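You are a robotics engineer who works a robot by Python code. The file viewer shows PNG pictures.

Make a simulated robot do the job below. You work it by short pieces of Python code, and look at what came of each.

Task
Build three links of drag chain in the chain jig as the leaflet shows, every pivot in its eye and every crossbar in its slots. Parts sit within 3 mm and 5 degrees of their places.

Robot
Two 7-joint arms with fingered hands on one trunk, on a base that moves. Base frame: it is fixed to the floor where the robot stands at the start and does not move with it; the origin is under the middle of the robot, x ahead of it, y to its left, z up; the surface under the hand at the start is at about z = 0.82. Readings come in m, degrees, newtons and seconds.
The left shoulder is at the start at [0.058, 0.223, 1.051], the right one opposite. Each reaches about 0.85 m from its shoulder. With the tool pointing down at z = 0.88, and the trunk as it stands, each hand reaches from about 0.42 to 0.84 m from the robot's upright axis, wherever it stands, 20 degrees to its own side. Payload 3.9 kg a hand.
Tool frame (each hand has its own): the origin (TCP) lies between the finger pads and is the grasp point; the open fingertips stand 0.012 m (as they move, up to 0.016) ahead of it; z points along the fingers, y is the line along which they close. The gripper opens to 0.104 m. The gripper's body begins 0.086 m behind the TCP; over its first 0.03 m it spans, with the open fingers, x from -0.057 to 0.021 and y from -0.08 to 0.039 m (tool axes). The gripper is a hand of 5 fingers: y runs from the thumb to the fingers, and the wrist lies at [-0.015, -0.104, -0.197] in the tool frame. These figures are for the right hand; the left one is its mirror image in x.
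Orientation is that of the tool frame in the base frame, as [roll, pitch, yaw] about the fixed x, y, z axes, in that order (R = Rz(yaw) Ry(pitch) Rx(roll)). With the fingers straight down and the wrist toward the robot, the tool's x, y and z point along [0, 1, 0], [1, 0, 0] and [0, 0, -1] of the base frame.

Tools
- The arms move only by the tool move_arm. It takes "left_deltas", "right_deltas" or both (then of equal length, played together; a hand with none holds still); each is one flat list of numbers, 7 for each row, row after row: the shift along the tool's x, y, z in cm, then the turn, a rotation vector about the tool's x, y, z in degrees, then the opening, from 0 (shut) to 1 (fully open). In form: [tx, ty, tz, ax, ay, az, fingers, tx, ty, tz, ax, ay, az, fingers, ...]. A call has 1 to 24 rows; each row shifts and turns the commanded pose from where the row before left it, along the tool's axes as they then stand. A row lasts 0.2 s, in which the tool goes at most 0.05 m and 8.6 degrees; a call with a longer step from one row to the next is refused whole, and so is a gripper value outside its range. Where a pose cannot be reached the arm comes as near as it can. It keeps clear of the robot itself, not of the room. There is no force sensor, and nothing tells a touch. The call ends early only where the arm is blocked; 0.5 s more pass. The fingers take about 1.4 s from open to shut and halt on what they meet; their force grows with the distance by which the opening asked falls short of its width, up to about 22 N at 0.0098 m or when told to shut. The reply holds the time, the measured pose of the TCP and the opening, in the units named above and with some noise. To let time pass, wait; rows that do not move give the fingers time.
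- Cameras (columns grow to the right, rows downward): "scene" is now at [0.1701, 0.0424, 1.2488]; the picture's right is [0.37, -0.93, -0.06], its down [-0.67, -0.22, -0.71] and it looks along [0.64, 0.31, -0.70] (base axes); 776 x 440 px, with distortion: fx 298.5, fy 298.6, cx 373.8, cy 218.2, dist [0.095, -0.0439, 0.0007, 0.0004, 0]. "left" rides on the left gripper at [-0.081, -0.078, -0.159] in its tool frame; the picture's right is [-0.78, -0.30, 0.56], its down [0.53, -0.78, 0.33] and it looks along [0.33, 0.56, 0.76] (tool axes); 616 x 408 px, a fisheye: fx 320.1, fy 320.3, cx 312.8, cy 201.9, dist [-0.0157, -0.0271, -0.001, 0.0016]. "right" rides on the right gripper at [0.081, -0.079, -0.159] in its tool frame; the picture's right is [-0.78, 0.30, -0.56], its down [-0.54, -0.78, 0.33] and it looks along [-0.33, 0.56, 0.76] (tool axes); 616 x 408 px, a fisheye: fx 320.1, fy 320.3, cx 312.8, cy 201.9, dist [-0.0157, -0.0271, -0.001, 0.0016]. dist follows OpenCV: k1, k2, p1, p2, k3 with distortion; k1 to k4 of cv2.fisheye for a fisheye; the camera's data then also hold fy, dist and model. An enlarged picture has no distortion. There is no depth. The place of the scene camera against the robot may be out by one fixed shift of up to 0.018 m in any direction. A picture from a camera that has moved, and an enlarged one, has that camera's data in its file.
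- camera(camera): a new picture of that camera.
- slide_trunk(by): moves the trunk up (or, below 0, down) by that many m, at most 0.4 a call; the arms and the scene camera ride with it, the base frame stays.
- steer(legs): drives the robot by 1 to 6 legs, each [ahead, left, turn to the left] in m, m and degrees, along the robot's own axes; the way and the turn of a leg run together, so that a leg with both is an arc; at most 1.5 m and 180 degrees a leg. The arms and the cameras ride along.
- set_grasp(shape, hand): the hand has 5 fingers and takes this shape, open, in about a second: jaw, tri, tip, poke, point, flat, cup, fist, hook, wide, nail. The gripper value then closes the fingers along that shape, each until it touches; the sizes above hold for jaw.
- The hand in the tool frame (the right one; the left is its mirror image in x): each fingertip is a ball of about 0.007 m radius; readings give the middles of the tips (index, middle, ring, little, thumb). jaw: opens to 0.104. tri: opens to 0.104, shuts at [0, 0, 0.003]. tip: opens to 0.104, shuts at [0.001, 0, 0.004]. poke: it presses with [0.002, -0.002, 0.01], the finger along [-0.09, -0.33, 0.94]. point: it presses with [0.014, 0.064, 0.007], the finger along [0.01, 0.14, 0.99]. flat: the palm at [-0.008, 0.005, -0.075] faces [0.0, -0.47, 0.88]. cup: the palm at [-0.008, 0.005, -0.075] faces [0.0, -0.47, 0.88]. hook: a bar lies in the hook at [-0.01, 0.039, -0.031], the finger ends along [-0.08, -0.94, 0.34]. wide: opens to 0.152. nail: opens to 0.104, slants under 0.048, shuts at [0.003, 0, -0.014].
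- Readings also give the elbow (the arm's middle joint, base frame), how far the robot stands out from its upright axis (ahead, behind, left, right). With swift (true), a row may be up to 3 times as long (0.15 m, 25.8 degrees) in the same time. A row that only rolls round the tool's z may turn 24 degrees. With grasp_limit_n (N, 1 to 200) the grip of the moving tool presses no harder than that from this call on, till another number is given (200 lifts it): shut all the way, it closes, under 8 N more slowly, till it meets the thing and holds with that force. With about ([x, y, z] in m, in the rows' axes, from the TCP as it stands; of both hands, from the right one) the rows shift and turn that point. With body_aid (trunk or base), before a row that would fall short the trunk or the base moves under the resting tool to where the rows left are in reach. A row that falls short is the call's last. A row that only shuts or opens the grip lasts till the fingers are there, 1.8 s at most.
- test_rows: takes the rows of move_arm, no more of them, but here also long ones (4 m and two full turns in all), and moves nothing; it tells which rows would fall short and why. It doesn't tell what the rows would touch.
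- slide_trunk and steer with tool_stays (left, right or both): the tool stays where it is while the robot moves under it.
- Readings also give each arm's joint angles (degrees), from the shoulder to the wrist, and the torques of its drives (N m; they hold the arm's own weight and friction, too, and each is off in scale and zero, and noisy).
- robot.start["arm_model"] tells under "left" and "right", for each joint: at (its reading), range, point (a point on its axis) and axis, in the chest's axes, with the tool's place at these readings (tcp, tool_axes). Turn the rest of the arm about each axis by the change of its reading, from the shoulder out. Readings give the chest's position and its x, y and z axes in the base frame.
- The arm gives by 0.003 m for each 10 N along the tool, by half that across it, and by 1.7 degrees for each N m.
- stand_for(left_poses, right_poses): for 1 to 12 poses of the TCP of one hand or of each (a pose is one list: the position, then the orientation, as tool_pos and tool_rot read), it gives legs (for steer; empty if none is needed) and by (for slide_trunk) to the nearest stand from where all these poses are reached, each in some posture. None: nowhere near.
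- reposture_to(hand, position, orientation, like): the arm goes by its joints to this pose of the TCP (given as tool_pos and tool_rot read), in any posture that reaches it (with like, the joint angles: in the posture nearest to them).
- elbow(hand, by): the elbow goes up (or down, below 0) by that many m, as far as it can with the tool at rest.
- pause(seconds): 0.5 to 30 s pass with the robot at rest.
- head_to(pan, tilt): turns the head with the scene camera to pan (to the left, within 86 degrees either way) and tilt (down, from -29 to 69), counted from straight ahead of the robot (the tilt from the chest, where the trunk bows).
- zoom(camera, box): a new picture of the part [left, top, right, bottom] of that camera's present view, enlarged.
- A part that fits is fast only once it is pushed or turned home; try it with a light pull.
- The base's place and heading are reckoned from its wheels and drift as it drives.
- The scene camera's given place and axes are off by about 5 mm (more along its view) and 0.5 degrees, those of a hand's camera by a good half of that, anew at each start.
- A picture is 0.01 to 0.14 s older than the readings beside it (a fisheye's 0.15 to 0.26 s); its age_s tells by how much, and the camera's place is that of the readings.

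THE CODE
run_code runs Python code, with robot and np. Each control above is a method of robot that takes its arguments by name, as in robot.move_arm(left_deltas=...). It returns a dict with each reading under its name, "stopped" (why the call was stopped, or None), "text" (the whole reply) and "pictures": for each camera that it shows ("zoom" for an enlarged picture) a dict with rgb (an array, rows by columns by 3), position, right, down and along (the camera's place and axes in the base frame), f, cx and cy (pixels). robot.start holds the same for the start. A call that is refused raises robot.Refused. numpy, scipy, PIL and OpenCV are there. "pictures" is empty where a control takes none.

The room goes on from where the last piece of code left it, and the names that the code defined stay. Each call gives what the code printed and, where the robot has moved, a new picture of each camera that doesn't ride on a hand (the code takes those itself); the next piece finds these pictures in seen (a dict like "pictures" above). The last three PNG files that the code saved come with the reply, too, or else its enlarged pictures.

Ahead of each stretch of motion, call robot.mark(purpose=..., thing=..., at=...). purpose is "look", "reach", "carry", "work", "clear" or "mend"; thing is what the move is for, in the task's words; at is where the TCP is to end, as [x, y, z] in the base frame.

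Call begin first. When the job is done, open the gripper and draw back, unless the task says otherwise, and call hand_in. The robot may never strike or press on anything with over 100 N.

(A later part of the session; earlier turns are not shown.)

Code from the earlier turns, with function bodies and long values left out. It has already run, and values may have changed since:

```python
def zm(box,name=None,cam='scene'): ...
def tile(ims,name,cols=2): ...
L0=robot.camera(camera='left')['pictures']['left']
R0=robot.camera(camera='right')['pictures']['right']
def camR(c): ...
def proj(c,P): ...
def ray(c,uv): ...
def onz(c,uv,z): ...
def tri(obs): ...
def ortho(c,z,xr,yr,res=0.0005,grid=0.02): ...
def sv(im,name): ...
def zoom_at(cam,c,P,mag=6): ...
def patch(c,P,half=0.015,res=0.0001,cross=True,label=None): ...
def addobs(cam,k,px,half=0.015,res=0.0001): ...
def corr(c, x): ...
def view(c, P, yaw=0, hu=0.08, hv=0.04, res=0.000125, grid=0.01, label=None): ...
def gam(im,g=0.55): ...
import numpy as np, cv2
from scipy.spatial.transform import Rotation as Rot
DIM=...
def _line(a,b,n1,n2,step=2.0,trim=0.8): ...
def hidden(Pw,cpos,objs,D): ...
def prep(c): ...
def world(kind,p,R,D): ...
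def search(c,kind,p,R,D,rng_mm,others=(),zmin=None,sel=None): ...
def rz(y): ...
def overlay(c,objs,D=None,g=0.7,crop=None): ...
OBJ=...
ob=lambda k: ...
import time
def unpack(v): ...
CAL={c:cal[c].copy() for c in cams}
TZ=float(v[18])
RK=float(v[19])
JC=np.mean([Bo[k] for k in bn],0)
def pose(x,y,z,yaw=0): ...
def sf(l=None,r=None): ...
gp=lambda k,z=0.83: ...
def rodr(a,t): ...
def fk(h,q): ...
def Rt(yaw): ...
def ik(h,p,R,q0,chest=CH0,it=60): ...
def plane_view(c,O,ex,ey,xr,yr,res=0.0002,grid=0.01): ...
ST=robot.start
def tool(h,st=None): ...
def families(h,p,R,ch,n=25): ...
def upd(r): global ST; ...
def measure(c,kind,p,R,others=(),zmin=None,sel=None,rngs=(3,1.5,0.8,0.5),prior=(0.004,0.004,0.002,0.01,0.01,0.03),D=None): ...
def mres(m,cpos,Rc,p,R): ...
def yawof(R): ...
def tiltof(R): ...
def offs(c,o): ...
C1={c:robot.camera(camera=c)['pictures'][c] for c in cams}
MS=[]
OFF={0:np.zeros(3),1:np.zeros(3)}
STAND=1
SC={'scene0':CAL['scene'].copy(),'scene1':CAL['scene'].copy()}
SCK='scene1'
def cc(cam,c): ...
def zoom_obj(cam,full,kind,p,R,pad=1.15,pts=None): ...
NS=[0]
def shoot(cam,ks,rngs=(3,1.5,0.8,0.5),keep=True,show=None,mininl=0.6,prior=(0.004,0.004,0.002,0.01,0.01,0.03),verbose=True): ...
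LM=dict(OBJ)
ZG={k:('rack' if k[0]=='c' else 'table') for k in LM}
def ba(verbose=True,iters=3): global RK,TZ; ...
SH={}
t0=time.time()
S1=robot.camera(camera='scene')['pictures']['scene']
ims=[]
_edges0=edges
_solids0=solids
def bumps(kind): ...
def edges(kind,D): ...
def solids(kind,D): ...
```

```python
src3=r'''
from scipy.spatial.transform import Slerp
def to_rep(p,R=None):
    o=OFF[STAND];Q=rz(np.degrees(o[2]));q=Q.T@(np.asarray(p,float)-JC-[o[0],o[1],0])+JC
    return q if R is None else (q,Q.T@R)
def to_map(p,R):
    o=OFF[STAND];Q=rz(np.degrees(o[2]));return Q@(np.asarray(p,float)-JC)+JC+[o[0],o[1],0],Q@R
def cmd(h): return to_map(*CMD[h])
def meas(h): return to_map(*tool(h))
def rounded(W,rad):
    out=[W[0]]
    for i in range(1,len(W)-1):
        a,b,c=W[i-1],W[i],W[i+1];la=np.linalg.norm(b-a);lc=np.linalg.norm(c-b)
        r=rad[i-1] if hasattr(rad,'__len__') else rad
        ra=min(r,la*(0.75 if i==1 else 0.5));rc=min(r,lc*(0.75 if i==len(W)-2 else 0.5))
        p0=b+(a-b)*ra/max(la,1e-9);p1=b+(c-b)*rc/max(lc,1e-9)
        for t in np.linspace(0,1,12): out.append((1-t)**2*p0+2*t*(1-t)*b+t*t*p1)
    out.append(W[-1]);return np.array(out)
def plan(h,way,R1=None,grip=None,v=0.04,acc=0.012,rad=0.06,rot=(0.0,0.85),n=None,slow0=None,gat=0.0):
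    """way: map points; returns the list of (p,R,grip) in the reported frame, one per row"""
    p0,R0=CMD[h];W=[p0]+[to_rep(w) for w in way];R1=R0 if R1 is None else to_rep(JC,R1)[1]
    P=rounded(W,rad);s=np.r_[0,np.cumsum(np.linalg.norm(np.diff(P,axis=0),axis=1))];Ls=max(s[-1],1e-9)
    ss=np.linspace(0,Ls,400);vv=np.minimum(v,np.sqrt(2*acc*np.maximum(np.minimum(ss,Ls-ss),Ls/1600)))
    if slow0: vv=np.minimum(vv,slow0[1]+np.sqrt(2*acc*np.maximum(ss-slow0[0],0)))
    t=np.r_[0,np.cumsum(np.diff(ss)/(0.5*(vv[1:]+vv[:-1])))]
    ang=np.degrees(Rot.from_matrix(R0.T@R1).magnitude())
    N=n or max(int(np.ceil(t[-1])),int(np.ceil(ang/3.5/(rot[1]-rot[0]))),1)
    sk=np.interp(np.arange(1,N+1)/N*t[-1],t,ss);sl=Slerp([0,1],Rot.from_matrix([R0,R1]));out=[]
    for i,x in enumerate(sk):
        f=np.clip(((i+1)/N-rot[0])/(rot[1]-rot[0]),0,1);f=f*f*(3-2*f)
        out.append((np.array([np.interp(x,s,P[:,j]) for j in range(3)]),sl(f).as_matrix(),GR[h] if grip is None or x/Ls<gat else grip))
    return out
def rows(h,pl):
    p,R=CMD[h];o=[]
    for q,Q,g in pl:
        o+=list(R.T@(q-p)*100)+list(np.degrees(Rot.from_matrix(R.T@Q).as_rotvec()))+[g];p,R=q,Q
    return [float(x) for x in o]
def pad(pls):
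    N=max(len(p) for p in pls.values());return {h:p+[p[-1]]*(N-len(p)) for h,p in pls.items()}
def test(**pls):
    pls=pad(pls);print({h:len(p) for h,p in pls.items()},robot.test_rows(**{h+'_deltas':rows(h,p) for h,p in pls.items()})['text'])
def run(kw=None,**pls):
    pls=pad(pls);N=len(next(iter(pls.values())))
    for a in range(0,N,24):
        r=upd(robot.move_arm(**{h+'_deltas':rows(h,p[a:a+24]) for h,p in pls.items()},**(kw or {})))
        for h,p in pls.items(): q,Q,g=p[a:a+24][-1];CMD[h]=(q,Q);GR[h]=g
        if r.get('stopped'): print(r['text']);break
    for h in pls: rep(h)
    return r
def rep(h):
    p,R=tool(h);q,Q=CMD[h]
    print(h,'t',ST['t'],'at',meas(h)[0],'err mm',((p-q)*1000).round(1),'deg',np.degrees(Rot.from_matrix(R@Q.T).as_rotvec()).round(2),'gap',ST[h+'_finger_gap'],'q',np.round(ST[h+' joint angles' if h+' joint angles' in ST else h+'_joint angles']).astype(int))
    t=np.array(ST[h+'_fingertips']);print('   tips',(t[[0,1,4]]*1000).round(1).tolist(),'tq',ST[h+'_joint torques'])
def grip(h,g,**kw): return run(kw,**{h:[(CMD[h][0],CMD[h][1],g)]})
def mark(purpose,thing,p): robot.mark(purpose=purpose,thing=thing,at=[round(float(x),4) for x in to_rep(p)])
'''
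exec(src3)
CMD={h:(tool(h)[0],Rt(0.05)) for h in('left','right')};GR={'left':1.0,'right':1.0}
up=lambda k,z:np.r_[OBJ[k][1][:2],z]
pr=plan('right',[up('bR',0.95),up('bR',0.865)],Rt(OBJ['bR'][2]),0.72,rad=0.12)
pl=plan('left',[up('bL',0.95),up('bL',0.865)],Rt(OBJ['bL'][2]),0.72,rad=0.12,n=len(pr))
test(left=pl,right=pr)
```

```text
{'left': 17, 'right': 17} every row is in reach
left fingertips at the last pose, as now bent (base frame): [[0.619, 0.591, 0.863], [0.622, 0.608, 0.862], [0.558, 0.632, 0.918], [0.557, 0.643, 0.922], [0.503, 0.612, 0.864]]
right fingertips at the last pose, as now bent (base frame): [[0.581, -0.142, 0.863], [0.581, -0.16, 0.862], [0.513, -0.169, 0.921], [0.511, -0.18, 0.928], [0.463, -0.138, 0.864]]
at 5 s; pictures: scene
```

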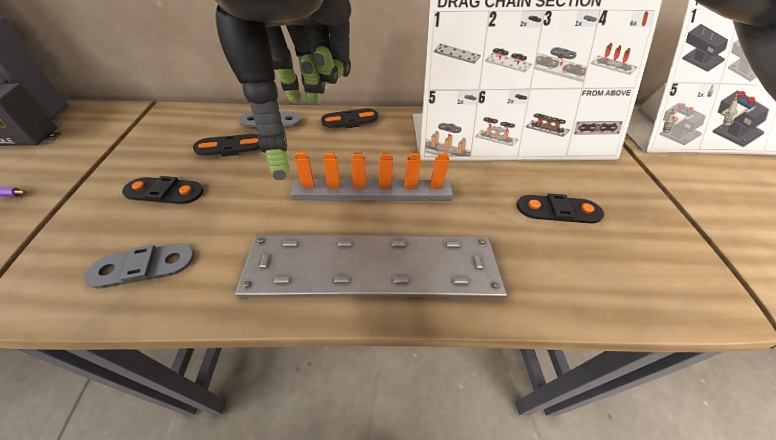

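```python
mark('reach','the two black plates with pivots up',up('bR',0.865))
r=run(left=pl,right=pr)
o=shoot('right',['bR','c6'],show='z1.png');o=shoot('left',['bL','sL','gU','c1'],show='z2.png')
ba()
tile([robot.camera(camera=c)['pictures'][c]['rgb'] for c in('left','right')],'z3.png')
```

```text
left t 10.3 at [0.5628 0.6033 0.865 ] err mm [-0.3 -0.1  0. ] deg [-0.2   0.02  0.34] gap 0.0736 q [-38 129  25  84 113 -29  11]
   tips [[-9.2, 44.1, 3.9], [9.5, 44.2, 4.4], [0.3, -44.9, 3.1]] tq [15.21, 6.38, 6.68, -3.42, -0.03, 0.71, -0.1]
right t 10.3 at [ 0.5223 -0.1468  0.865 ] err mm [-0.1 -0.6  0. ] deg [ 0.14  0.39 -0.11] gap 0.0734 q [ 106   66  -95  102 -114   64 -131]
   tips [[8.7, 43.9, 3.6], [-9.1, 44.4, 4.1], [0.4, -44.4, 3.5]] tq [14.33, -1.18, 8.27, -0.45, -0.44, -0.5, 0.01]
right bR n 187 inl 0.89 d [ 0.5  0.4 -1.9] dyaw 0.07 [-0.3   0.06]
right c6 n 71 inl 0.94 d [ 0.2 -0.3 -2.1] dyaw -0.81 [-0.05  0.15]
left bL n 26 inl 0.73 d [-1.1 -0.2 -0. ] dyaw 0.06 [ 0.03 -0.01]
left sL n 180 inl 0.98 d [ 0.3 -1.8 -1.8] dyaw -0.01 [0.25 0.04]
left c1 n 49 inl 1.00 d [-0.9 -0.3 -0.2] dyaw 0.16 [0.15 0.12]
chi2 med/max 1.6 15.5 TZ 0.8178 RK 0.8335 sdz [1.4186]
left [-0.42 -0.01 -0.11] [ 0.16 -0.29  0.15] sd [1.4 1.4 1.4]
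right [-0.16  1.21 -0.3 ] [ 0.14 -0.1   0.19] sd [1.4 1.4 1.4]
off 1 [-0.25 -2.22] -0.227
at 10 s; pictures: scene, z1.png, z2.png, z3.png
```

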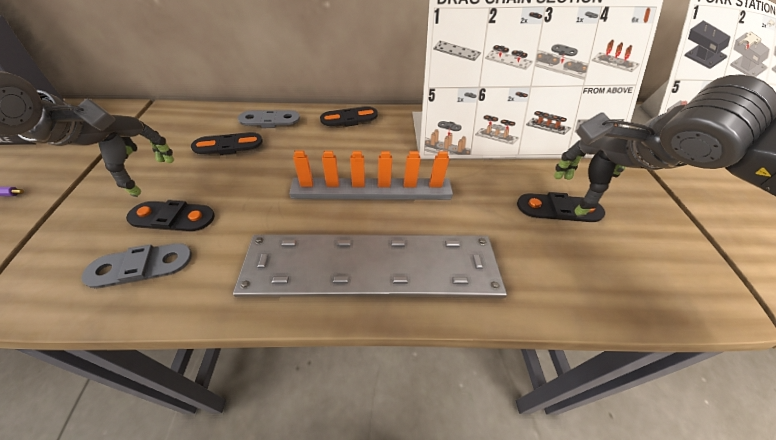

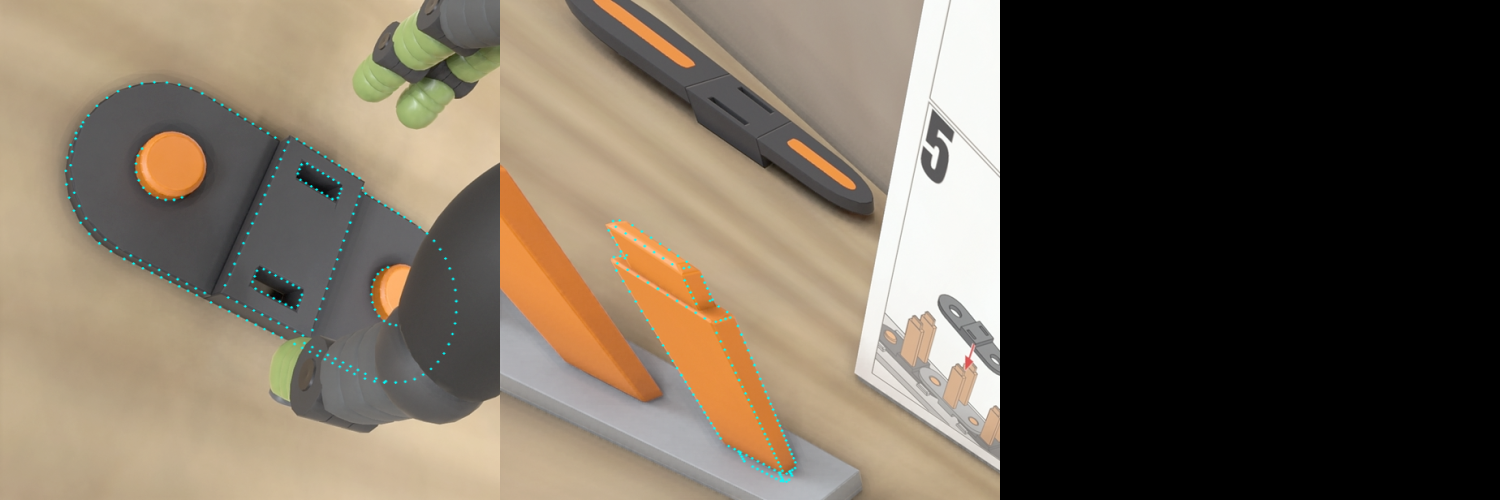

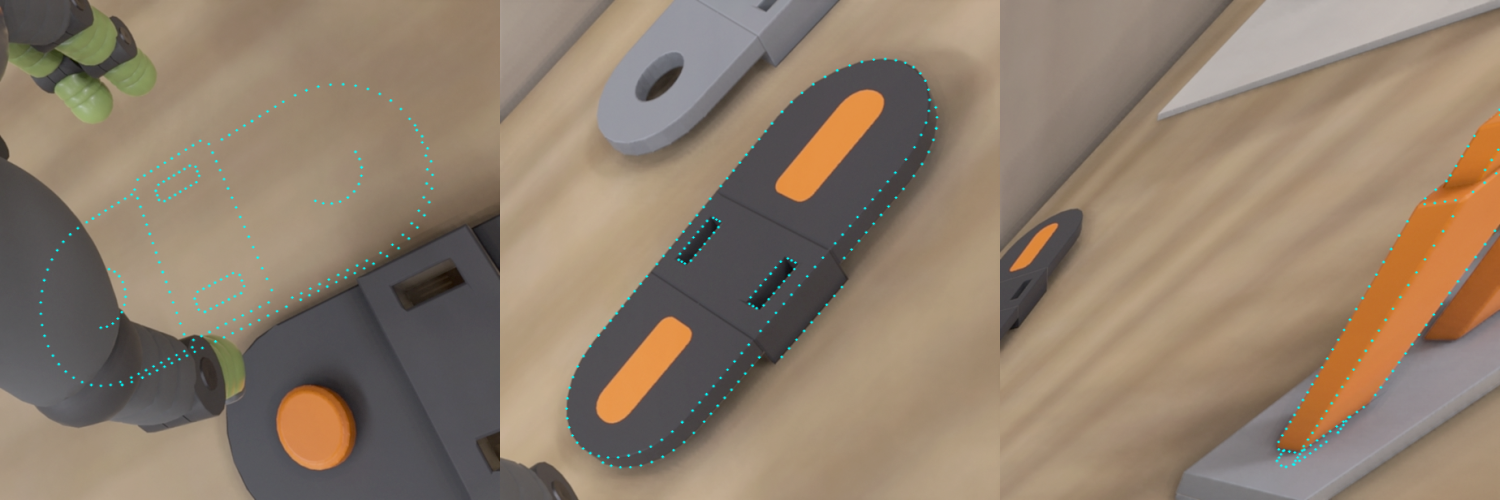

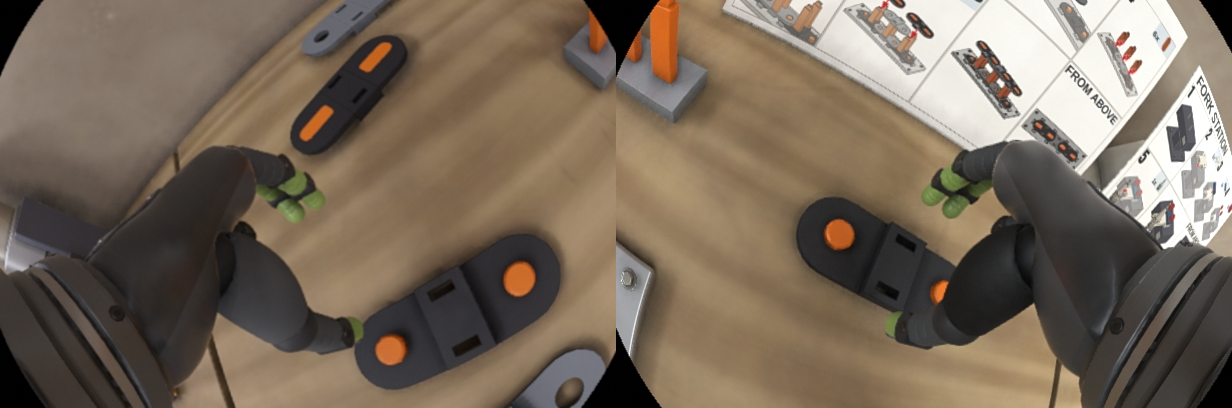

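```python
MS[:]=[m for m in MS if not(m['obj']=='bL' and m['n']<60)]
def newlm(name,old,kind,p,yaw,zg):
    if old: OBJ.pop(old,None)
    LM[name]=OBJ[name]=[kind,np.array(p,float),yaw];ZG[name]=zg
def newscene():
    global SCK
    k='scene%d'%len(SC);SC[k]=SC[SCK].copy();SCK=k
newscene()
S=seen['scene'];a,b=onz(cc('scene',S),[[143,210.5],[194.5,214.5]],0.8315);print(a,b,np.linalg.norm(a-b))
newlm('bL2','bL','bu',np.r_[(a+b)[:2]/2,TZ],float(np.degrees(np.arctan2(-(a-b)[0],(a-b)[1]))),'table');print(OBJ['bL2'])
o=shoot('scene',['bL2','gU','gD','sL','sR','c1','c2','c3','c4','c5','c6'],rngs=(5,3,1.5,0.8,0.5),show='z1.png')
ba();o=shoot('left',['bL2'],show='z2.png');ba();print(OBJ['bL2'],OBJ['bR'])
```

```text
[0.5    0.6009 0.8315] [0.4913 0.511  0.8315] 0.0902925284144901
['bu', array([0.4957, 0.556 , 0.8178]), -5.524036526270627]
scene bL2 n 237 inl 0.92 d [-0.2  0.   1.7] dyaw -0.20 [-0.09 -0.02]
scene gU n 264 inl 0.93 d [-0.7 -1.3  2.2] dyaw -0.04 [-0.2   0.09]
scene gD n 233 inl 0.92 d [-0.1 -0.3  1.4] dyaw -0.14 [-0.21  0.05]
scene sL n 183 inl 0.94 d [ 0.1 -0.1  1.1] dyaw 0.07 [0.09 0.04]
scene sR n 184 inl 0.84 d [0.8 0.  0.6] dyaw 0.01 [-0.03 -0.04]
scene c1 n 88 inl 1.00 d [-0.  -0.1  1.2] dyaw 0.70 [-0.02 -0.03]
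scene c2 n 88 inl 0.98 d [-1.5 -0.4  2.4] dyaw -0.25 [-0.08 -0.05]
scene c3 n 55 inl 0.96 d [0.5 0.1 0.7] dyaw 0.10 [ 0.14 -0.13]
scene c4 n 55 inl 0.93 d [-0.8 -0.2  1.3] dyaw -0.36 [0.47 0.05]
scene c5 n 88 inl 0.98 d [-0.9  0.1  1.9] dyaw 0.46 [-0.05  0.01]
scene c6 n 88 inl 0.99 d [-0.3  0.   1.2] dyaw -0.15 [ 0.15 -0.05]
chi2 med/max 1.6 15.9 TZ 0.8177 RK 0.8336 sdz [1.4078]
left [ 0.02 -0.21 -0.47] [ 0.13 -0.32  0.12] sd [1.4 1.4 1.4]
right [ 0.01  1.42 -0.22] [ 0.16 -0.11  0.19] sd [1.4 1.4 1.4]
off 1 [-0.33 -2.37] -0.179
left bL2 n 178 inl 0.90 d [-0.1 -1.2 -0.1] dyaw -0.05 [0.12 0.01]
chi2 med/max 1.5 16.1 TZ 0.8177 RK 0.8336 sdz [1.4041]
left [ 0.   -0.08 -0.5 ] [ 0.15 -0.32  0.15] sd [1.4 1.4 1.4]
right [ 0.1   1.72 -0.29] [ 0.13 -0.09  0.21] sd [1.4 1.3 1.4]
off 1 [-0.26 -2.23] -0.188
['bu', array([0.4958, 0.5562, 0.8177]), -5.735045135166632] ['bu', array([ 0.5214, -0.1467,  0.8177]), -6.089395701505339]
at 10 s; pictures: z1.png, z2.png
```

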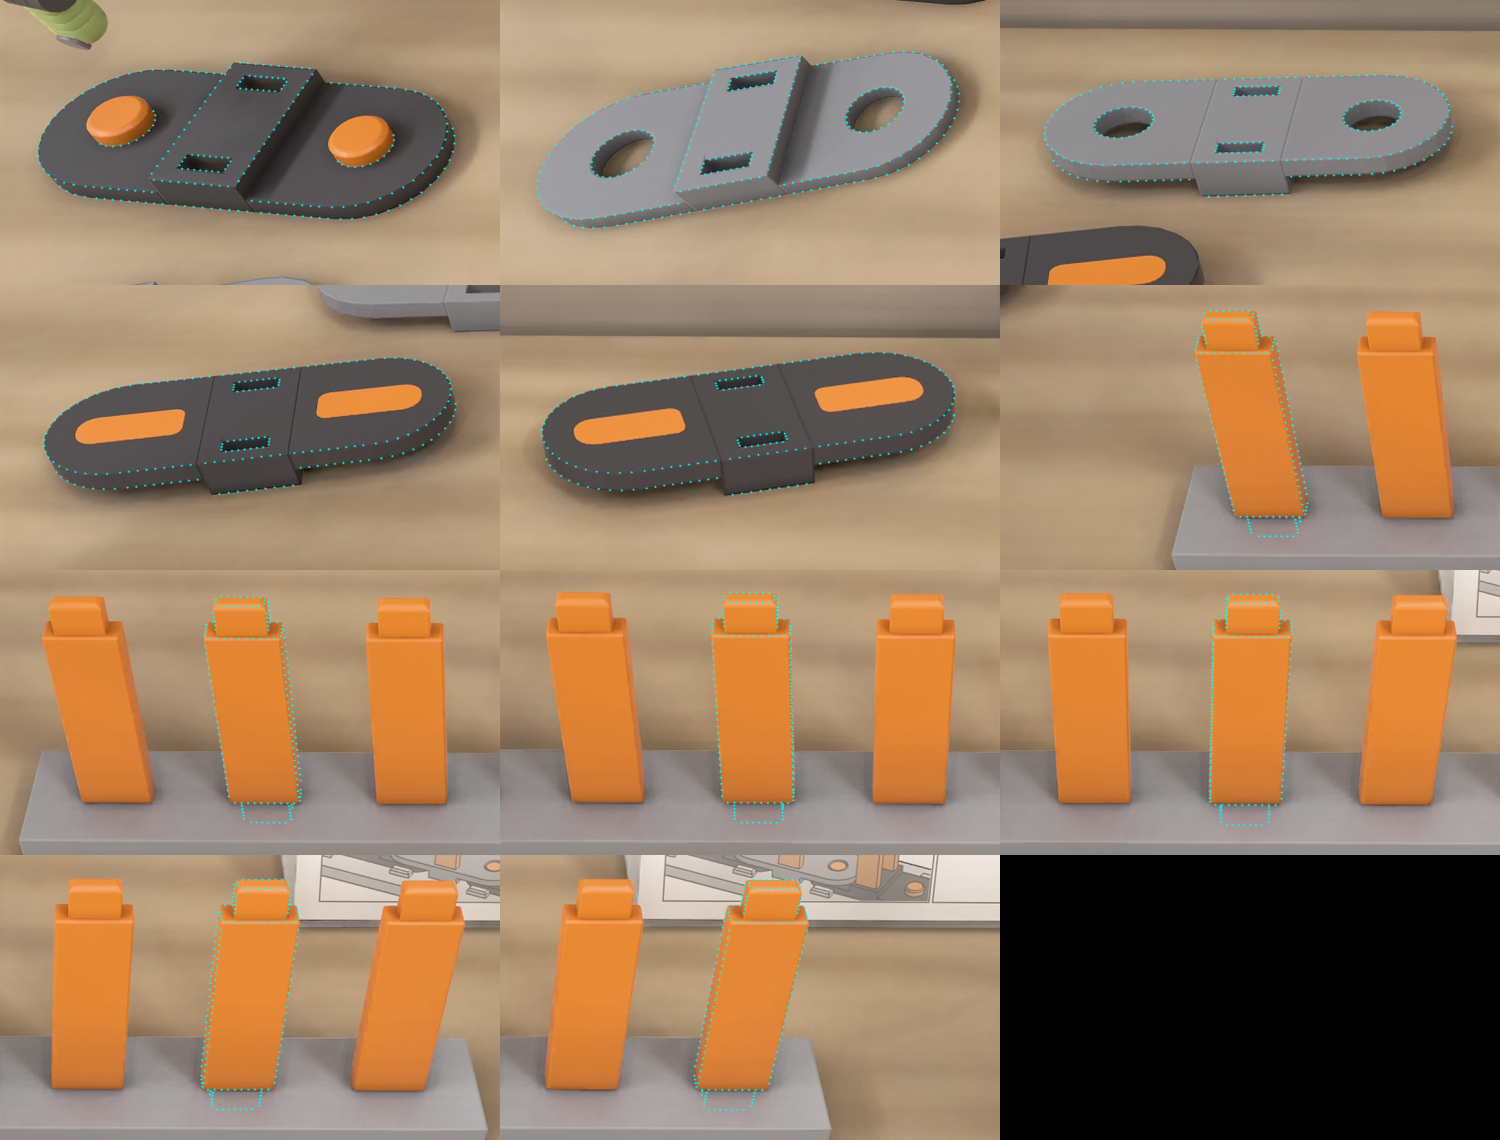

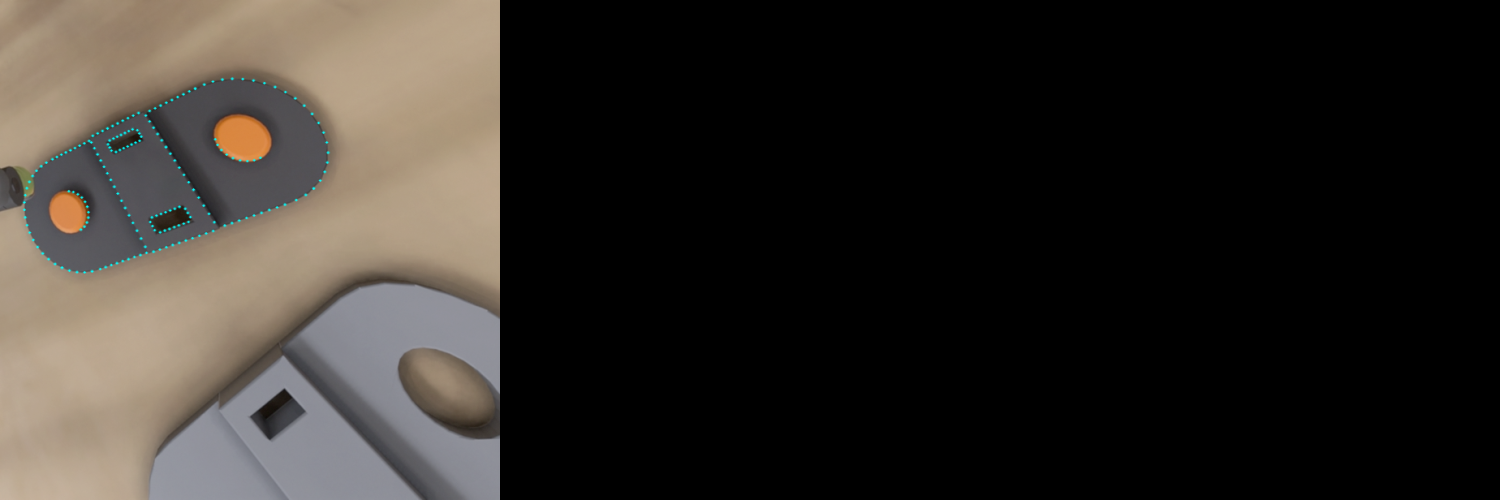

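```python
def tipview(cam,h,ids=(0,1,4),size=380):
    full=robot.camera(camera=cam)['pictures'][cam];p,R=meas(h);T=np.array(ST[h+'_fingertips'])[list(ids)]@R.T+p;ims=[]
    for t in T:
        z=zoom_obj(cam,full,None,None,None,1.0,pts=[t+d for d in np.r_[np.eye(3),-np.eye(3)]*0.016])
        if z is None: continue
        c=cc(cam,z);d=t-c['position'];d/=np.linalg.norm(d);ex=np.cross(d,[0,0,1.]);ex/=np.linalg.norm(ex);ey=np.cross(d,ex)
        im=plane_view(c,t,ex,ey,(-0.015,0.015),(-0.015,0.015),0.0001,0.005);cv2.circle(im,(150,150),70,(255,0,0),1,cv2.LINE_AA);ims.append(im)
    return ims
tile(tipview('right','right')+tipview('scene','right')+tipview('left','left')+tipview('scene','left'),'z1.png',3)
```

```text
at 10 s; pictures: z1.png
```

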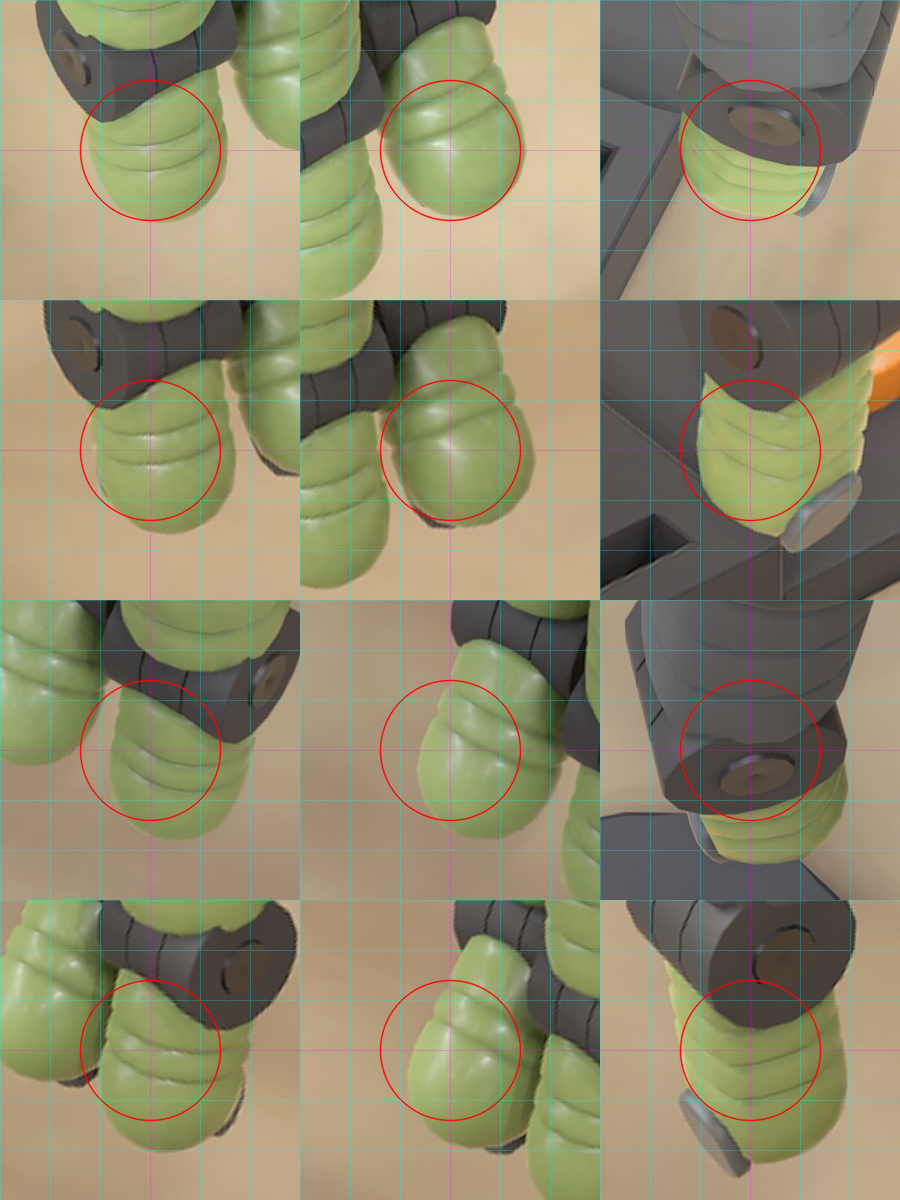

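```python
TIPS=[]
def addtips(cam,h,px,ids=(0,1,4)):
    full=robot.camera(camera=cam)['pictures'][cam];c=cc(cam,full);p,R=meas(h);pr_,Rr=tool(h)
    for i,q in zip(ids,px):
        tl=np.array(ST[h+'_fingertips'])[i];t=R@tl+p;d=t-c['position'];d/=np.linalg.norm(d);ex=np.cross(d,[0,0,1.]);ex/=np.linalg.norm(ex);ey=np.cross(d,ex)
        o=t+ex*(q[0]-150)*1e-4+ey*(q[1]-150)*1e-4;dc=camR(c)@(o-c['position'])
        TIPS.append(dict(cam=cam,shot=SCK,stand=STAND,pos=full['position'],R=camR(full),dc=dc/np.linalg.norm(dc),P=Rr@tl+pr_,ex=ex,ey=ey,e=np.array([q[0]-150,q[1]-150])*0.1,h=h))
addtips('right','right',[(159,153),(157,147),(152,146)]);addtips('scene','right',[(166,164),(165,158),(168,166)])
addtips('left','left',[(179,171),(188,169),(176,193)]);addtips('scene','left',[(171,182),(178,180),(175,192)])
A=np.array([v_ for t in TIPS for v_ in(t['ex'],t['ey'])]);b=np.concatenate([t['e'] for t in TIPS])
x=np.linalg.lstsq(A,b,rcond=None)[0];print(x,(A@x-b).round(1))
for s_ in(slice(0,12),slice(12,24)): x=np.linalg.lstsq(np.r_[A[s_],np.eye(3)*0.2],np.r_[b[s_],0,0,0],rcond=None)[0];print(x,(A[s_]@x-b[s_]).round(1))
for h in('left','right'):
    c=robot.camera(camera=h)['pictures'][h];p,R=tool(h);print(h,R.T@(c['position']-p),(camR(c)@R).round(4).tolist())
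    c=C1[h];
for h,c in(('left',L0),('right',R0)):
    p,R=tool(h,robot.start);print(h,R.T@(c['position']-p),(camR(c)@R).round(4).tolist())
```

```text
[ 1.145  -2.7629 -3.373 ] [ 0.7  0.   0.6  0.6 -0.4 -0.6 -0.1 -0.1 -0.1  0.5 -0.7 -0.6  0.1  0.2 -0.8  0.7 -0.3 -1.   0.8  0.1  0.   0.4  0.2 -0.7]
[ 0.265  -1.8552 -2.2297] [ 0.5  0.2  0.5  0.8  0.1 -0.2 -0.3 -0.3 -0.2  0.3 -0.7 -0.8]
[ 0.7947 -3.1572 -2.8936] [ 0.3  0.3 -0.7  0.8 -0.5 -0.8  0.8  0.   0.1  0.2  0.2 -0.8]
left [-0.0825 -0.0765 -0.158 ] [[-0.7758, -0.2971, 0.5567], [0.5355, -0.7767, 0.3317], [0.3338, 0.5555, 0.7616]]
right [ 0.0798 -0.0789 -0.1575] [[-0.7755, 0.2954, -0.5579], [-0.5354, -0.7761, 0.3332], [-0.3346, 0.5571, 0.7601]]
left [-0.0789 -0.0775 -0.1586] [[-0.7755, -0.2969, 0.5572], [0.5363, -0.7754, 0.3334], [0.333, 0.5574, 0.7605]]
right [ 0.0806 -0.079  -0.1596] [[-0.7759, 0.2966, -0.5567], [-0.5354, -0.7764, 0.3326], [-0.3336, 0.5561, 0.7612]]
at 10 s; pictures: none, as the robot has not moved
```

```python
def orth(R): u,s,vt=np.linalg.svd(R);return u@vt
MR=orth(np.array([[-0.7757,0.2964,-0.5571],[-0.5356,-0.7761,0.3329],[-0.3338,0.5566,0.7608]]))
MNT={'right':(np.array([0.081,-0.079,-0.159]),MR),'left':(np.array([-0.081,-0.078,-0.159]),np.diag([-1,1,1])@MR@np.diag([-1,1,1]))}
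def tool_from_cam(h,c):
    R=camR(c).T@MNT[h][1];return c['position']-R@MNT[h][0],R
for h,c0 in(('left',L0),('right',R0)):
    for nm,c,st in(('start',c0,tool(h,robot.start)),('drive',C1[h],None),('now',robot.camera(camera=h)['pictures'][h],tool(h))):
        p,R=tool_from_cam(h,c);print(h,nm,'cam->',p,Rot.from_matrix(R).as_euler('xyz',degrees=True).round(2),'reading',None if st is None else (st[0],Rot.from_matrix(st[1]).as_euler('xyz',degrees=True).round(2)))
    print('cmd',CMD[h][0],Rot.from_matrix(CMD[h][1]).as_euler('xyz',degrees=True).round(2))
    ch=(np.array(ST['chest position']),np.array(ST['chest axes']).T);t,Rq,_,_=fk(h,ST[h+'_joint angles']);print('fk',ch[0]+ch[1]@t)
print({k:(v_[:3]*1000).round(2) for k,v_ in SH.items()})
print(ST['text']);print(robot.camera(camera='left')['text'],robot.camera(camera='left')['taken'])
```

```text
left start cam-> [0.3125 0.3749 1.103 ] [-179.93    0.11   90.04] reading (array([0.3119, 0.3729, 1.1033]), array([-179.9,    0.1,   90.1]))
left drive cam-> [0.2627 0.5719 1.1037] [-179.85    0.12   90.18] reading None
left now cam-> [0.5627 0.605  0.8639] [-179.92    0.2    84.31] reading (array([0.5616, 0.6066, 0.865 ]), array([180. ,   0.2,  84.3]))
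cmd [0.5619 0.6067 0.865 ] [180.     0.    83.96]
fk [0.5609 0.6035 0.8659]
right start cam-> [0.4291 0.0778 1.0865] [-179.87   -0.02   89.89] reading (array([0.4292, 0.0782, 1.086 ]), array([-179.9,    0. ,   89.9]))
right drive cam-> [0.3799 0.2774 1.086 ] [-179.84    0.02   89.95] reading None
right now cam-> [ 0.5235 -0.1451  0.8636] [-179.65   -0.06   83.97] reading (array([ 0.5235, -0.1437,  0.865 ]), array([-179.6,   -0.1,   84. ]))
cmd [ 0.5236 -0.1431  0.865 ] [180.     0.    84.11]
fk [ 0.5221 -0.1474  0.8647]
{'left0': array([ 0.61, -0.34, -0.36]), 'right0': array([-0.96, -0.26,  0.33]), 'right1': array([0.12, 0.22, 0.28]), 'left2': array([0.2 , 0.02, 0.59]), 'right5': array([-0.04,  0.01,  0.26]), 'right7': array([ 0.89,  0.11, -0.88]), 'left8': array([-0.44,  0.06, -0.34]), 'left10': array([-0.36,  0.26,  0.09])}
t: 10.3
left_tool_pos: [0.5616, 0.6066, 0.865]
left_tool_rot: [180.0, 0.2, 84.3]
left_finger_gap: 0.0736
left_shape: tri
left_fingertips: [[-0.0092, 0.0441, 0.0039], [0.0095, 0.0442, 0.0044], [0.0256, -0.007, -0.0547], [0.0373, -0.008, -0.0614], [0.0003, -0.0449, 0.0031]]
left_joint angles: [-38.5, 129.0, 25.1, 84.1, 113.3, -29.1, 11.2]
left_joint torques: [15.21, 6.38, 6.68, -3.42, -0.03, 0.71, -0.1]
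left_elbow: [0.1774, 0.6695, 1.1799]
right_tool_pos: [0.5235, -0.1437, 0.865]
right_tool_rot: [-179.6, -0.1, 84.0]
right_finger_gap: 0.0734
right_shape: tri
right_fingertips: [[0.0087, 0.0439, 0.0036], [-0.0091, 0.0444, 0.0041], [-0.0248, -0.0069, -0.0548], [-0.0368, -0.0082, -0.0617], [0.0004, -0.0444, 0.0035]]
right_joint angles: [105.6, 65.7, -94.9, 102.5, -114.3, 63.9, -130.9]
right_joint torques: [14.33, -1.18, 8.27, -0.45, -0.44, -0.5, 0.01]
right_elbow: [0.1626, -0.3167, 1.0632]
left joints allow a turn about the tool's z of: [70.0, -110.0]
right joints allow a turn about the tool's z of: [160.0, -20.0]
trunk travel left (down, up): [-0.175, 0.216]
robot x, y, heading: [-0.0512, 0.1997, -0.0]
stands out: [0.685, 0.424, 0.546, 0.582]
chest position: [-0.0281, 0.1981, 1.0555]
chest axes: [[0.9854, 0.0013, -0.1705], [-0.0013, 1.0, 0.0], [0.1705, 0.0003, 0.9854]]
head pan, tilt: [0.1, 40.0]
taken
at 10 s; pictures: none, as the robot has not moved
```

```python
def campose(h,p,R,Rc=None):
    Rn=MNT[h][1]@R.T
    if Rc is not None: Rn=orth(Rn+Rc)
    return p+(Rn.T@MNT[h][1])@MNT[h][0],Rn
eu=lambda a:Rot.from_euler('xyz',a,degrees=True).as_matrix()
old={'left0':tool('left',robot.start),'right0':tool('right',robot.start),'left2':(np.array([0.2614,0.5721,1.1037]),eu([-179.9,0.2,90.2])),'right1':(np.array([0.3797,0.2777,1.0869]),eu([-179.9,0.1,90.0]))}
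alias={'right5':'right1','left6':'left2','right7':'right@10.3','left8':'left@10.3','left10':'left@10.3'}
old['right@10.3']=tool('right');old['left@10.3']=tool('left')
for m in MS:
    if m['cam']!='scene':
        m['shot']=alias.get(m['shot'],m['shot']);m['pos'],m['R']=campose(m['cam'],*old[m['shot']],m['R'])
for t in TIPS:
    if t['cam']!='scene': t['pos'],t['R']=campose(t['cam'],*tool(t['cam']),t['R'])
SH={}
def fixpic(cam,c):
    if cam!='scene' and not c.get('fixed'):
        c['position'],R=campose(cam,*tool(cam),camR(c));c['right'],c['down'],c['along']=R;c['fixed']=cam+'@%s'%ST['t']
    return c
def snap(cam): return fixpic(cam,robot.camera(camera=cam)['pictures'][cam])
def cc(cam,c):
    fixpic(cam,c);return offs(corr(c,SC[SCK] if cam=='scene' else CAL[cam]+SH.get(c['fixed'],0)),OFF[STAND])
def shoot(cam,ks,rngs=(3,1.5,0.8,0.5),keep=True,show=None,mininl=0.7,prior=(0.004,0.004,0.002,0.01,0.01,0.03),verbose=True,sel=None):
    full=snap(cam);out={};ims=[]
    for k in ks:
        z=zoom_obj(cam,full,*ob(k))
        if z is None: continue
        prep(z);c=cc(cam,z);oth=[ob(j) for j in OBJ if j!=k and np.linalg.norm(OBJ[j][1]-OBJ[k][1])<0.2]+[held(h) for h in HELD]
        m=measure(c,*ob(k),oth,zmin=OBJ[k][1][2]-1e-4 if OBJ[k][0]=='bar' else None,rngs=rngs,prior=prior,sel=sel)
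        if m is None: print(cam,k,'not seen');continue
        m.update(cam=cam,obj=k,stand=STAND,shot=SCK if cam=='scene' else z['fixed'],pos=z['position'],R=camR(z));out[k]=m
        q,Q=m['fit'];good=m['inl']>mininl and m['n']>40
        if verbose or not good: print(cam,k,'n',m['n'],'inl %.2f'%m['inl'],'d',((q-OBJ[k][1])*1000).round(1),'dyaw %.2f'%(yawof(Q)-OBJ[k][2]),tiltof(Q),'' if good else 'DROPPED')
        if keep and good:
            MS[:]=[x for x in MS if not(x['shot']==m['shot'] and x['obj']==k)];MS.append(m)
        ims.append(cv2.resize(i:=overlay(c,[(OBJ[k][0],q,Q)]),None,fx=500/max(i.shape[:2]),fy=500/max(i.shape[:2]),interpolation=cv2.INTER_AREA))
    if show and ims: tile(ims,show,min(3,len(ims)))
    return out
HELD={}
def held(h):
    p,R=meas(h);kind,q,Q=HELD[h];return kind,p+R@q,R@Q
import inspect
def ba(verbose=True,iters=3):
    global TZ,RK,CHI
    var={}
    for h in('left','right'): var['cal',h]=CAL[h].copy()
    for k in SC: var['sc',k]=SC[k].copy()
    for k in OFF:
        if k: var['off',k]=OFF[k].copy()
    for k in LM: var['xy',k]=np.r_[LM[k][1][:2],np.radians(LM[k][2])];var['z',ZG[k]]=LM[k][1][2:].copy()
    for m in MS:
        if m['cam']!='scene': var['sh',m['shot']]=SH.get(m['shot'],np.zeros(6)).copy()
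    F=[]
    for m in MS:
        ks=[('sc',m['shot'])] if m['cam']=='scene' else [('cal',m['cam']),('sh',m['shot'])]
        nk=len(ks);ks+=[('xy',m['obj']),('z',ZG[m['obj']])]+([('off',m['stand'])] if m['stand'] else [])
        def f(*a,m=m,nk=nk):
            x=sum(a[:nk]);pos=m['pos']+m['R'].T@x[:3];R=cv2.Rodrigues(x[3:])[0].T@m['R']
            if m['stand']: o=a[-1];Q=cv2.Rodrigues(np.array([0,0,o[2]]))[0];pos=Q@(pos-JC)+JC+[o[0],o[1],0];R=R@Q.T
            xy=a[nk];return mres(m,pos,R,np.r_[xy[:2],a[nk+1]],cv2.Rodrigues(np.array([0,0,xy[2]]))[0])
        F.append((ks,f,True))
    for t in TIPS:
        def f(x,t=t):
            pos=t['pos']+t['R'].T@x[:3];R=cv2.Rodrigues(x[3:])[0].T@t['R'];return np.cross(R@(t['P']-pos),t['dc'])/(0.0012 if t['cam']=='scene' else 0.0009)
        F.append(([('sc',t['shot']) if t['cam']=='scene' else ('cal',t['cam'])],f,False))
    sg=lambda a,b:np.r_[[a]*3,[np.radians(b)]*3]
    for k in var:
        if k[0]=='cal': F.append(([k],lambda x:x/sg(0.002,0.3),False))
        if k[0]=='sh': F.append(([k],lambda x:x/sg(0.0004,0.07),False))
        if k[0]=='sc': F.append(([k],lambda x:x/sg(0.03,1.5),False))
        if k[0] in('xy','z','off'): F.append(([k],lambda x,x0=var[k].copy():(x-x0)/0.1,False))
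    ix={};n=0
    for k in var: ix[k]=np.arange(n,n+len(var[k]));n+=len(var[k])
    for it in range(iters):
        Hm=np.zeros((n,n));g=np.zeros(n);chi=[]
        for ks,f,rob in F:
            a=[var[k] for k in ks];r=f(*a);J=[]
            for i,k in enumerate(ks):
                for j in range(len(a[i])):
                    b=list(a);b[i]=a[i].copy();b[i][j]+=1e-6;J.append((f(*b)-r)/1e-6)
            J=np.array(J).T;I=np.concatenate([ix[k] for k in ks]);w=1/np.sqrt(1+r@r/12) if rob else 1
            Hm[np.ix_(I,I)]+=w*J.T@J;g[I]+=w*J.T@r
            if rob: chi.append(r@r)
        d=-np.linalg.solve(Hm,g)
        for k in var: var[k]=var[k]+d[ix[k]]
    for k,x in var.items():
        if k[0]=='cal': CAL[k[1]]=x
        if k[0]=='sc': SC[k[1]]=x
        if k[0]=='off': OFF[k[1]]=x
        if k[0]=='sh': SH[k[1]]=x
    for k in LM: LM[k][1]=np.r_[var['xy',k][:2],var['z',ZG[k]]];LM[k][2]=float(np.degrees(var['xy',k][2]))
    TZ=float(var['z','table'][0]);RK=float(var['z','rack'][0]);CHI=chi
    if verbose:
        print('chi2 med/max',np.median(chi).round(1),np.max(chi).round(1),[(m['shot'],m['obj'],round(c)) for m,c in zip(MS,chi) if c>20],'TZ %.4f RK %.4f'%(TZ,RK),'off',STAND,(OFF[STAND][:2]*1000).round(2),np.degrees(OFF[STAND][2]).round(3))
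        print('  cal',{h:((CAL[h][:3]*1000).round(1).tolist(),np.degrees(CAL[h][3:]).round(2).tolist()) for h in('left','right')})
ba(iters=4);print({k:((v_[:3]*1000).round(2),np.degrees(v_[3:]).round(2)) for k,v_ in SH.items()})
for k in OBJ: print(k,OBJ[k][1],round(OBJ[k][2],2))
def tipview(cam,h,ids=(0,1,4)):
    full=snap(cam);p,R=meas(h);T=np.array(ST[h+'_fingertips'])[list(ids)]@R.T+p;ims=[]
    for t in T:
        z=zoom_obj(cam,full,None,None,None,1.0,pts=[t+d for d in np.r_[np.eye(3),-np.eye(3)]*0.016])
        if z is None: continue
        c=cc(cam,z);d=t-c['position'];d/=np.linalg.norm(d);ex=np.cross(d,[0,0,1.]);ex/=np.linalg.norm(ex);ey=np.cross(d,ex)
        im=plane_view(c,t,ex,ey,(-0.015,0.015),(-0.015,0.015),0.0001,0.005);cv2.circle(im,(150,150),70,(255,0,0),1,cv2.LINE_AA);ims.append(im)
    return ims
tile(tipview('right','right')+tipview('scene','right')+tipview('left','left')+tipview('scene','left'),'z1.png',6)
```

```text
chi2 med/max 1.4 17.9 [] TZ 0.8204 RK 0.8364 off 1 [-0.05 -3.85] -0.161
  cal {'left': ([-2.1, 0.1, -1.8], [0.1, -0.33, 0.09]), 'right': ([0.5, 1.4, -2.5], [0.19, -0.16, 0.18])}
{'left0': (array([ 0.12, -0.05, -0.26]), array([0.01, 0.01, 0.01])), 'right0': (array([-0.05, -0.26, -0.08]), array([0.02, 0.02, 0.02])), 'right1': (array([-0.43,  0.  ,  0.35]), array([ 0.03, -0.03,  0.01])), 'left2': (array([-0.1 , -0.23,  0.41]), array([-0.01,  0.01,  0.04])), 'right@10.3': (array([ 0.57, -0.  , -0.39]), array([-0.  ,  0.01, -0.02])), 'left@10.3': (array([ 0.  ,  0.13, -0.22]), array([ 0.02, -0.03, -0.05]))}
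bR [ 0.5214 -0.1458  0.8204] -5.96
gU [0.3944 0.5618 0.8204] 13.19
gD [0.8073 0.4542 0.8204] 3.72
sL [0.7024 0.5218 0.8204] 11.66
sR [0.8215 0.2597 0.8204] 15.22
c1 [0.564  0.327  0.8364] -0.26
c2 [0.5641 0.277  0.8364] 0.1
c3 [0.5642 0.227  0.8364] 0.12
c4 [0.5643 0.1769 0.8364] 0.25
c5 [0.5645 0.1269 0.8364] 0.55
c6 [0.5647 0.0769 0.8364] 0.33
jl [0.3941 0.2913 0.833 ] 0.18
jr [0.3941 0.1109 0.833 ] 0.18
bL2 [0.4945 0.5569 0.8204] -5.61
at 10 s; pictures: z1.png
```

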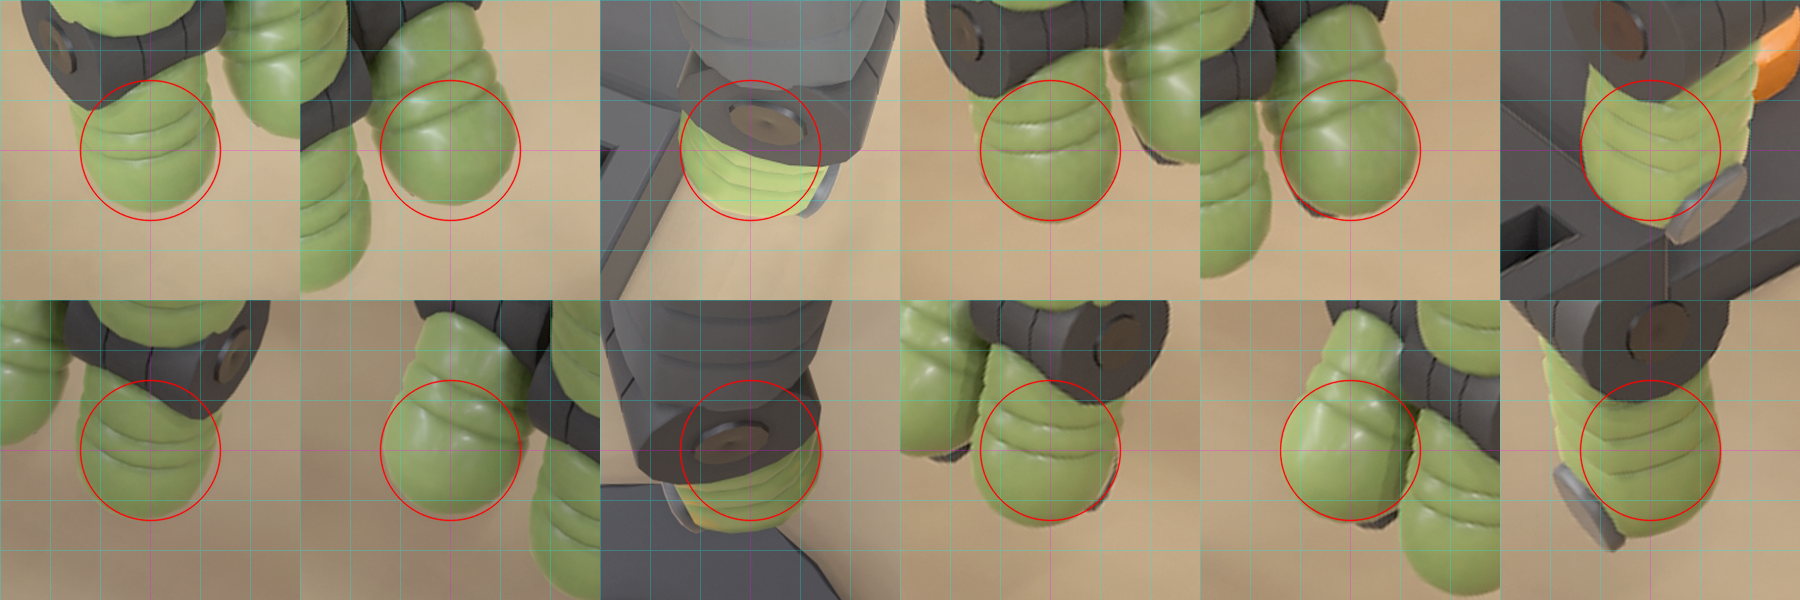

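```python
gz=TZ+0.0138
pl=plan('left',[up('bL2',0.865),up('bL2',gz)],Rt(OBJ['bL2'][2]),rad=0.02,v=0.025,acc=0.008)
pr=plan('right',[up('bR',gz)],Rt(OBJ['bR'][2]),n=len(pl))
mark('reach','the two black plates with pivots up',up('bL2',gz))
r=run(left=pl,right=pr)
o=shoot('right',['bR'],show='z1.png');o2=shoot('left',['bL2'],show='z2.png')
```

```text
left t 12.5 at [0.4933 0.5558 0.834 ] err mm [-1.3 -1.1 -0.2] deg [-0.18  0.22 -0.15] gap 0.0736 q [-28 132  10 105  86 -19  45]
   tips [[-9.2, 44.1, 3.9], [9.5, 44.2, 4.4], [0.3, -44.9, 3.1]] tq [12.88, 6.35, 5.39, -2.66, -0.19, 0.34, -0.06]
right t 12.5 at [ 0.5203 -0.1452  0.8351] err mm [-1.2  0.6  0.9] deg [ 0.12  0.19 -0.2 ] gap 0.0734 q [ 102   66  -97  103 -118   60 -128]
   tips [[8.7, 43.9, 3.6], [-9.1, 44.4, 4.1], [0.4, -44.4, 3.5]] tq [13.45, 0.37, 6.84, 0.46, -0.53, -0.51, -0.05]
right bR n 177 inl 0.89 d [-0.8  0.9 -0.2] dyaw 0.05 [-0.36 -0.05] 
left bL2 n 173 inl 0.84 d [-1.  -1.  -0.8] dyaw -0.15 [ 0.23 -0.03]
at 12 s; pictures: scene, z1.png, z2.png
```

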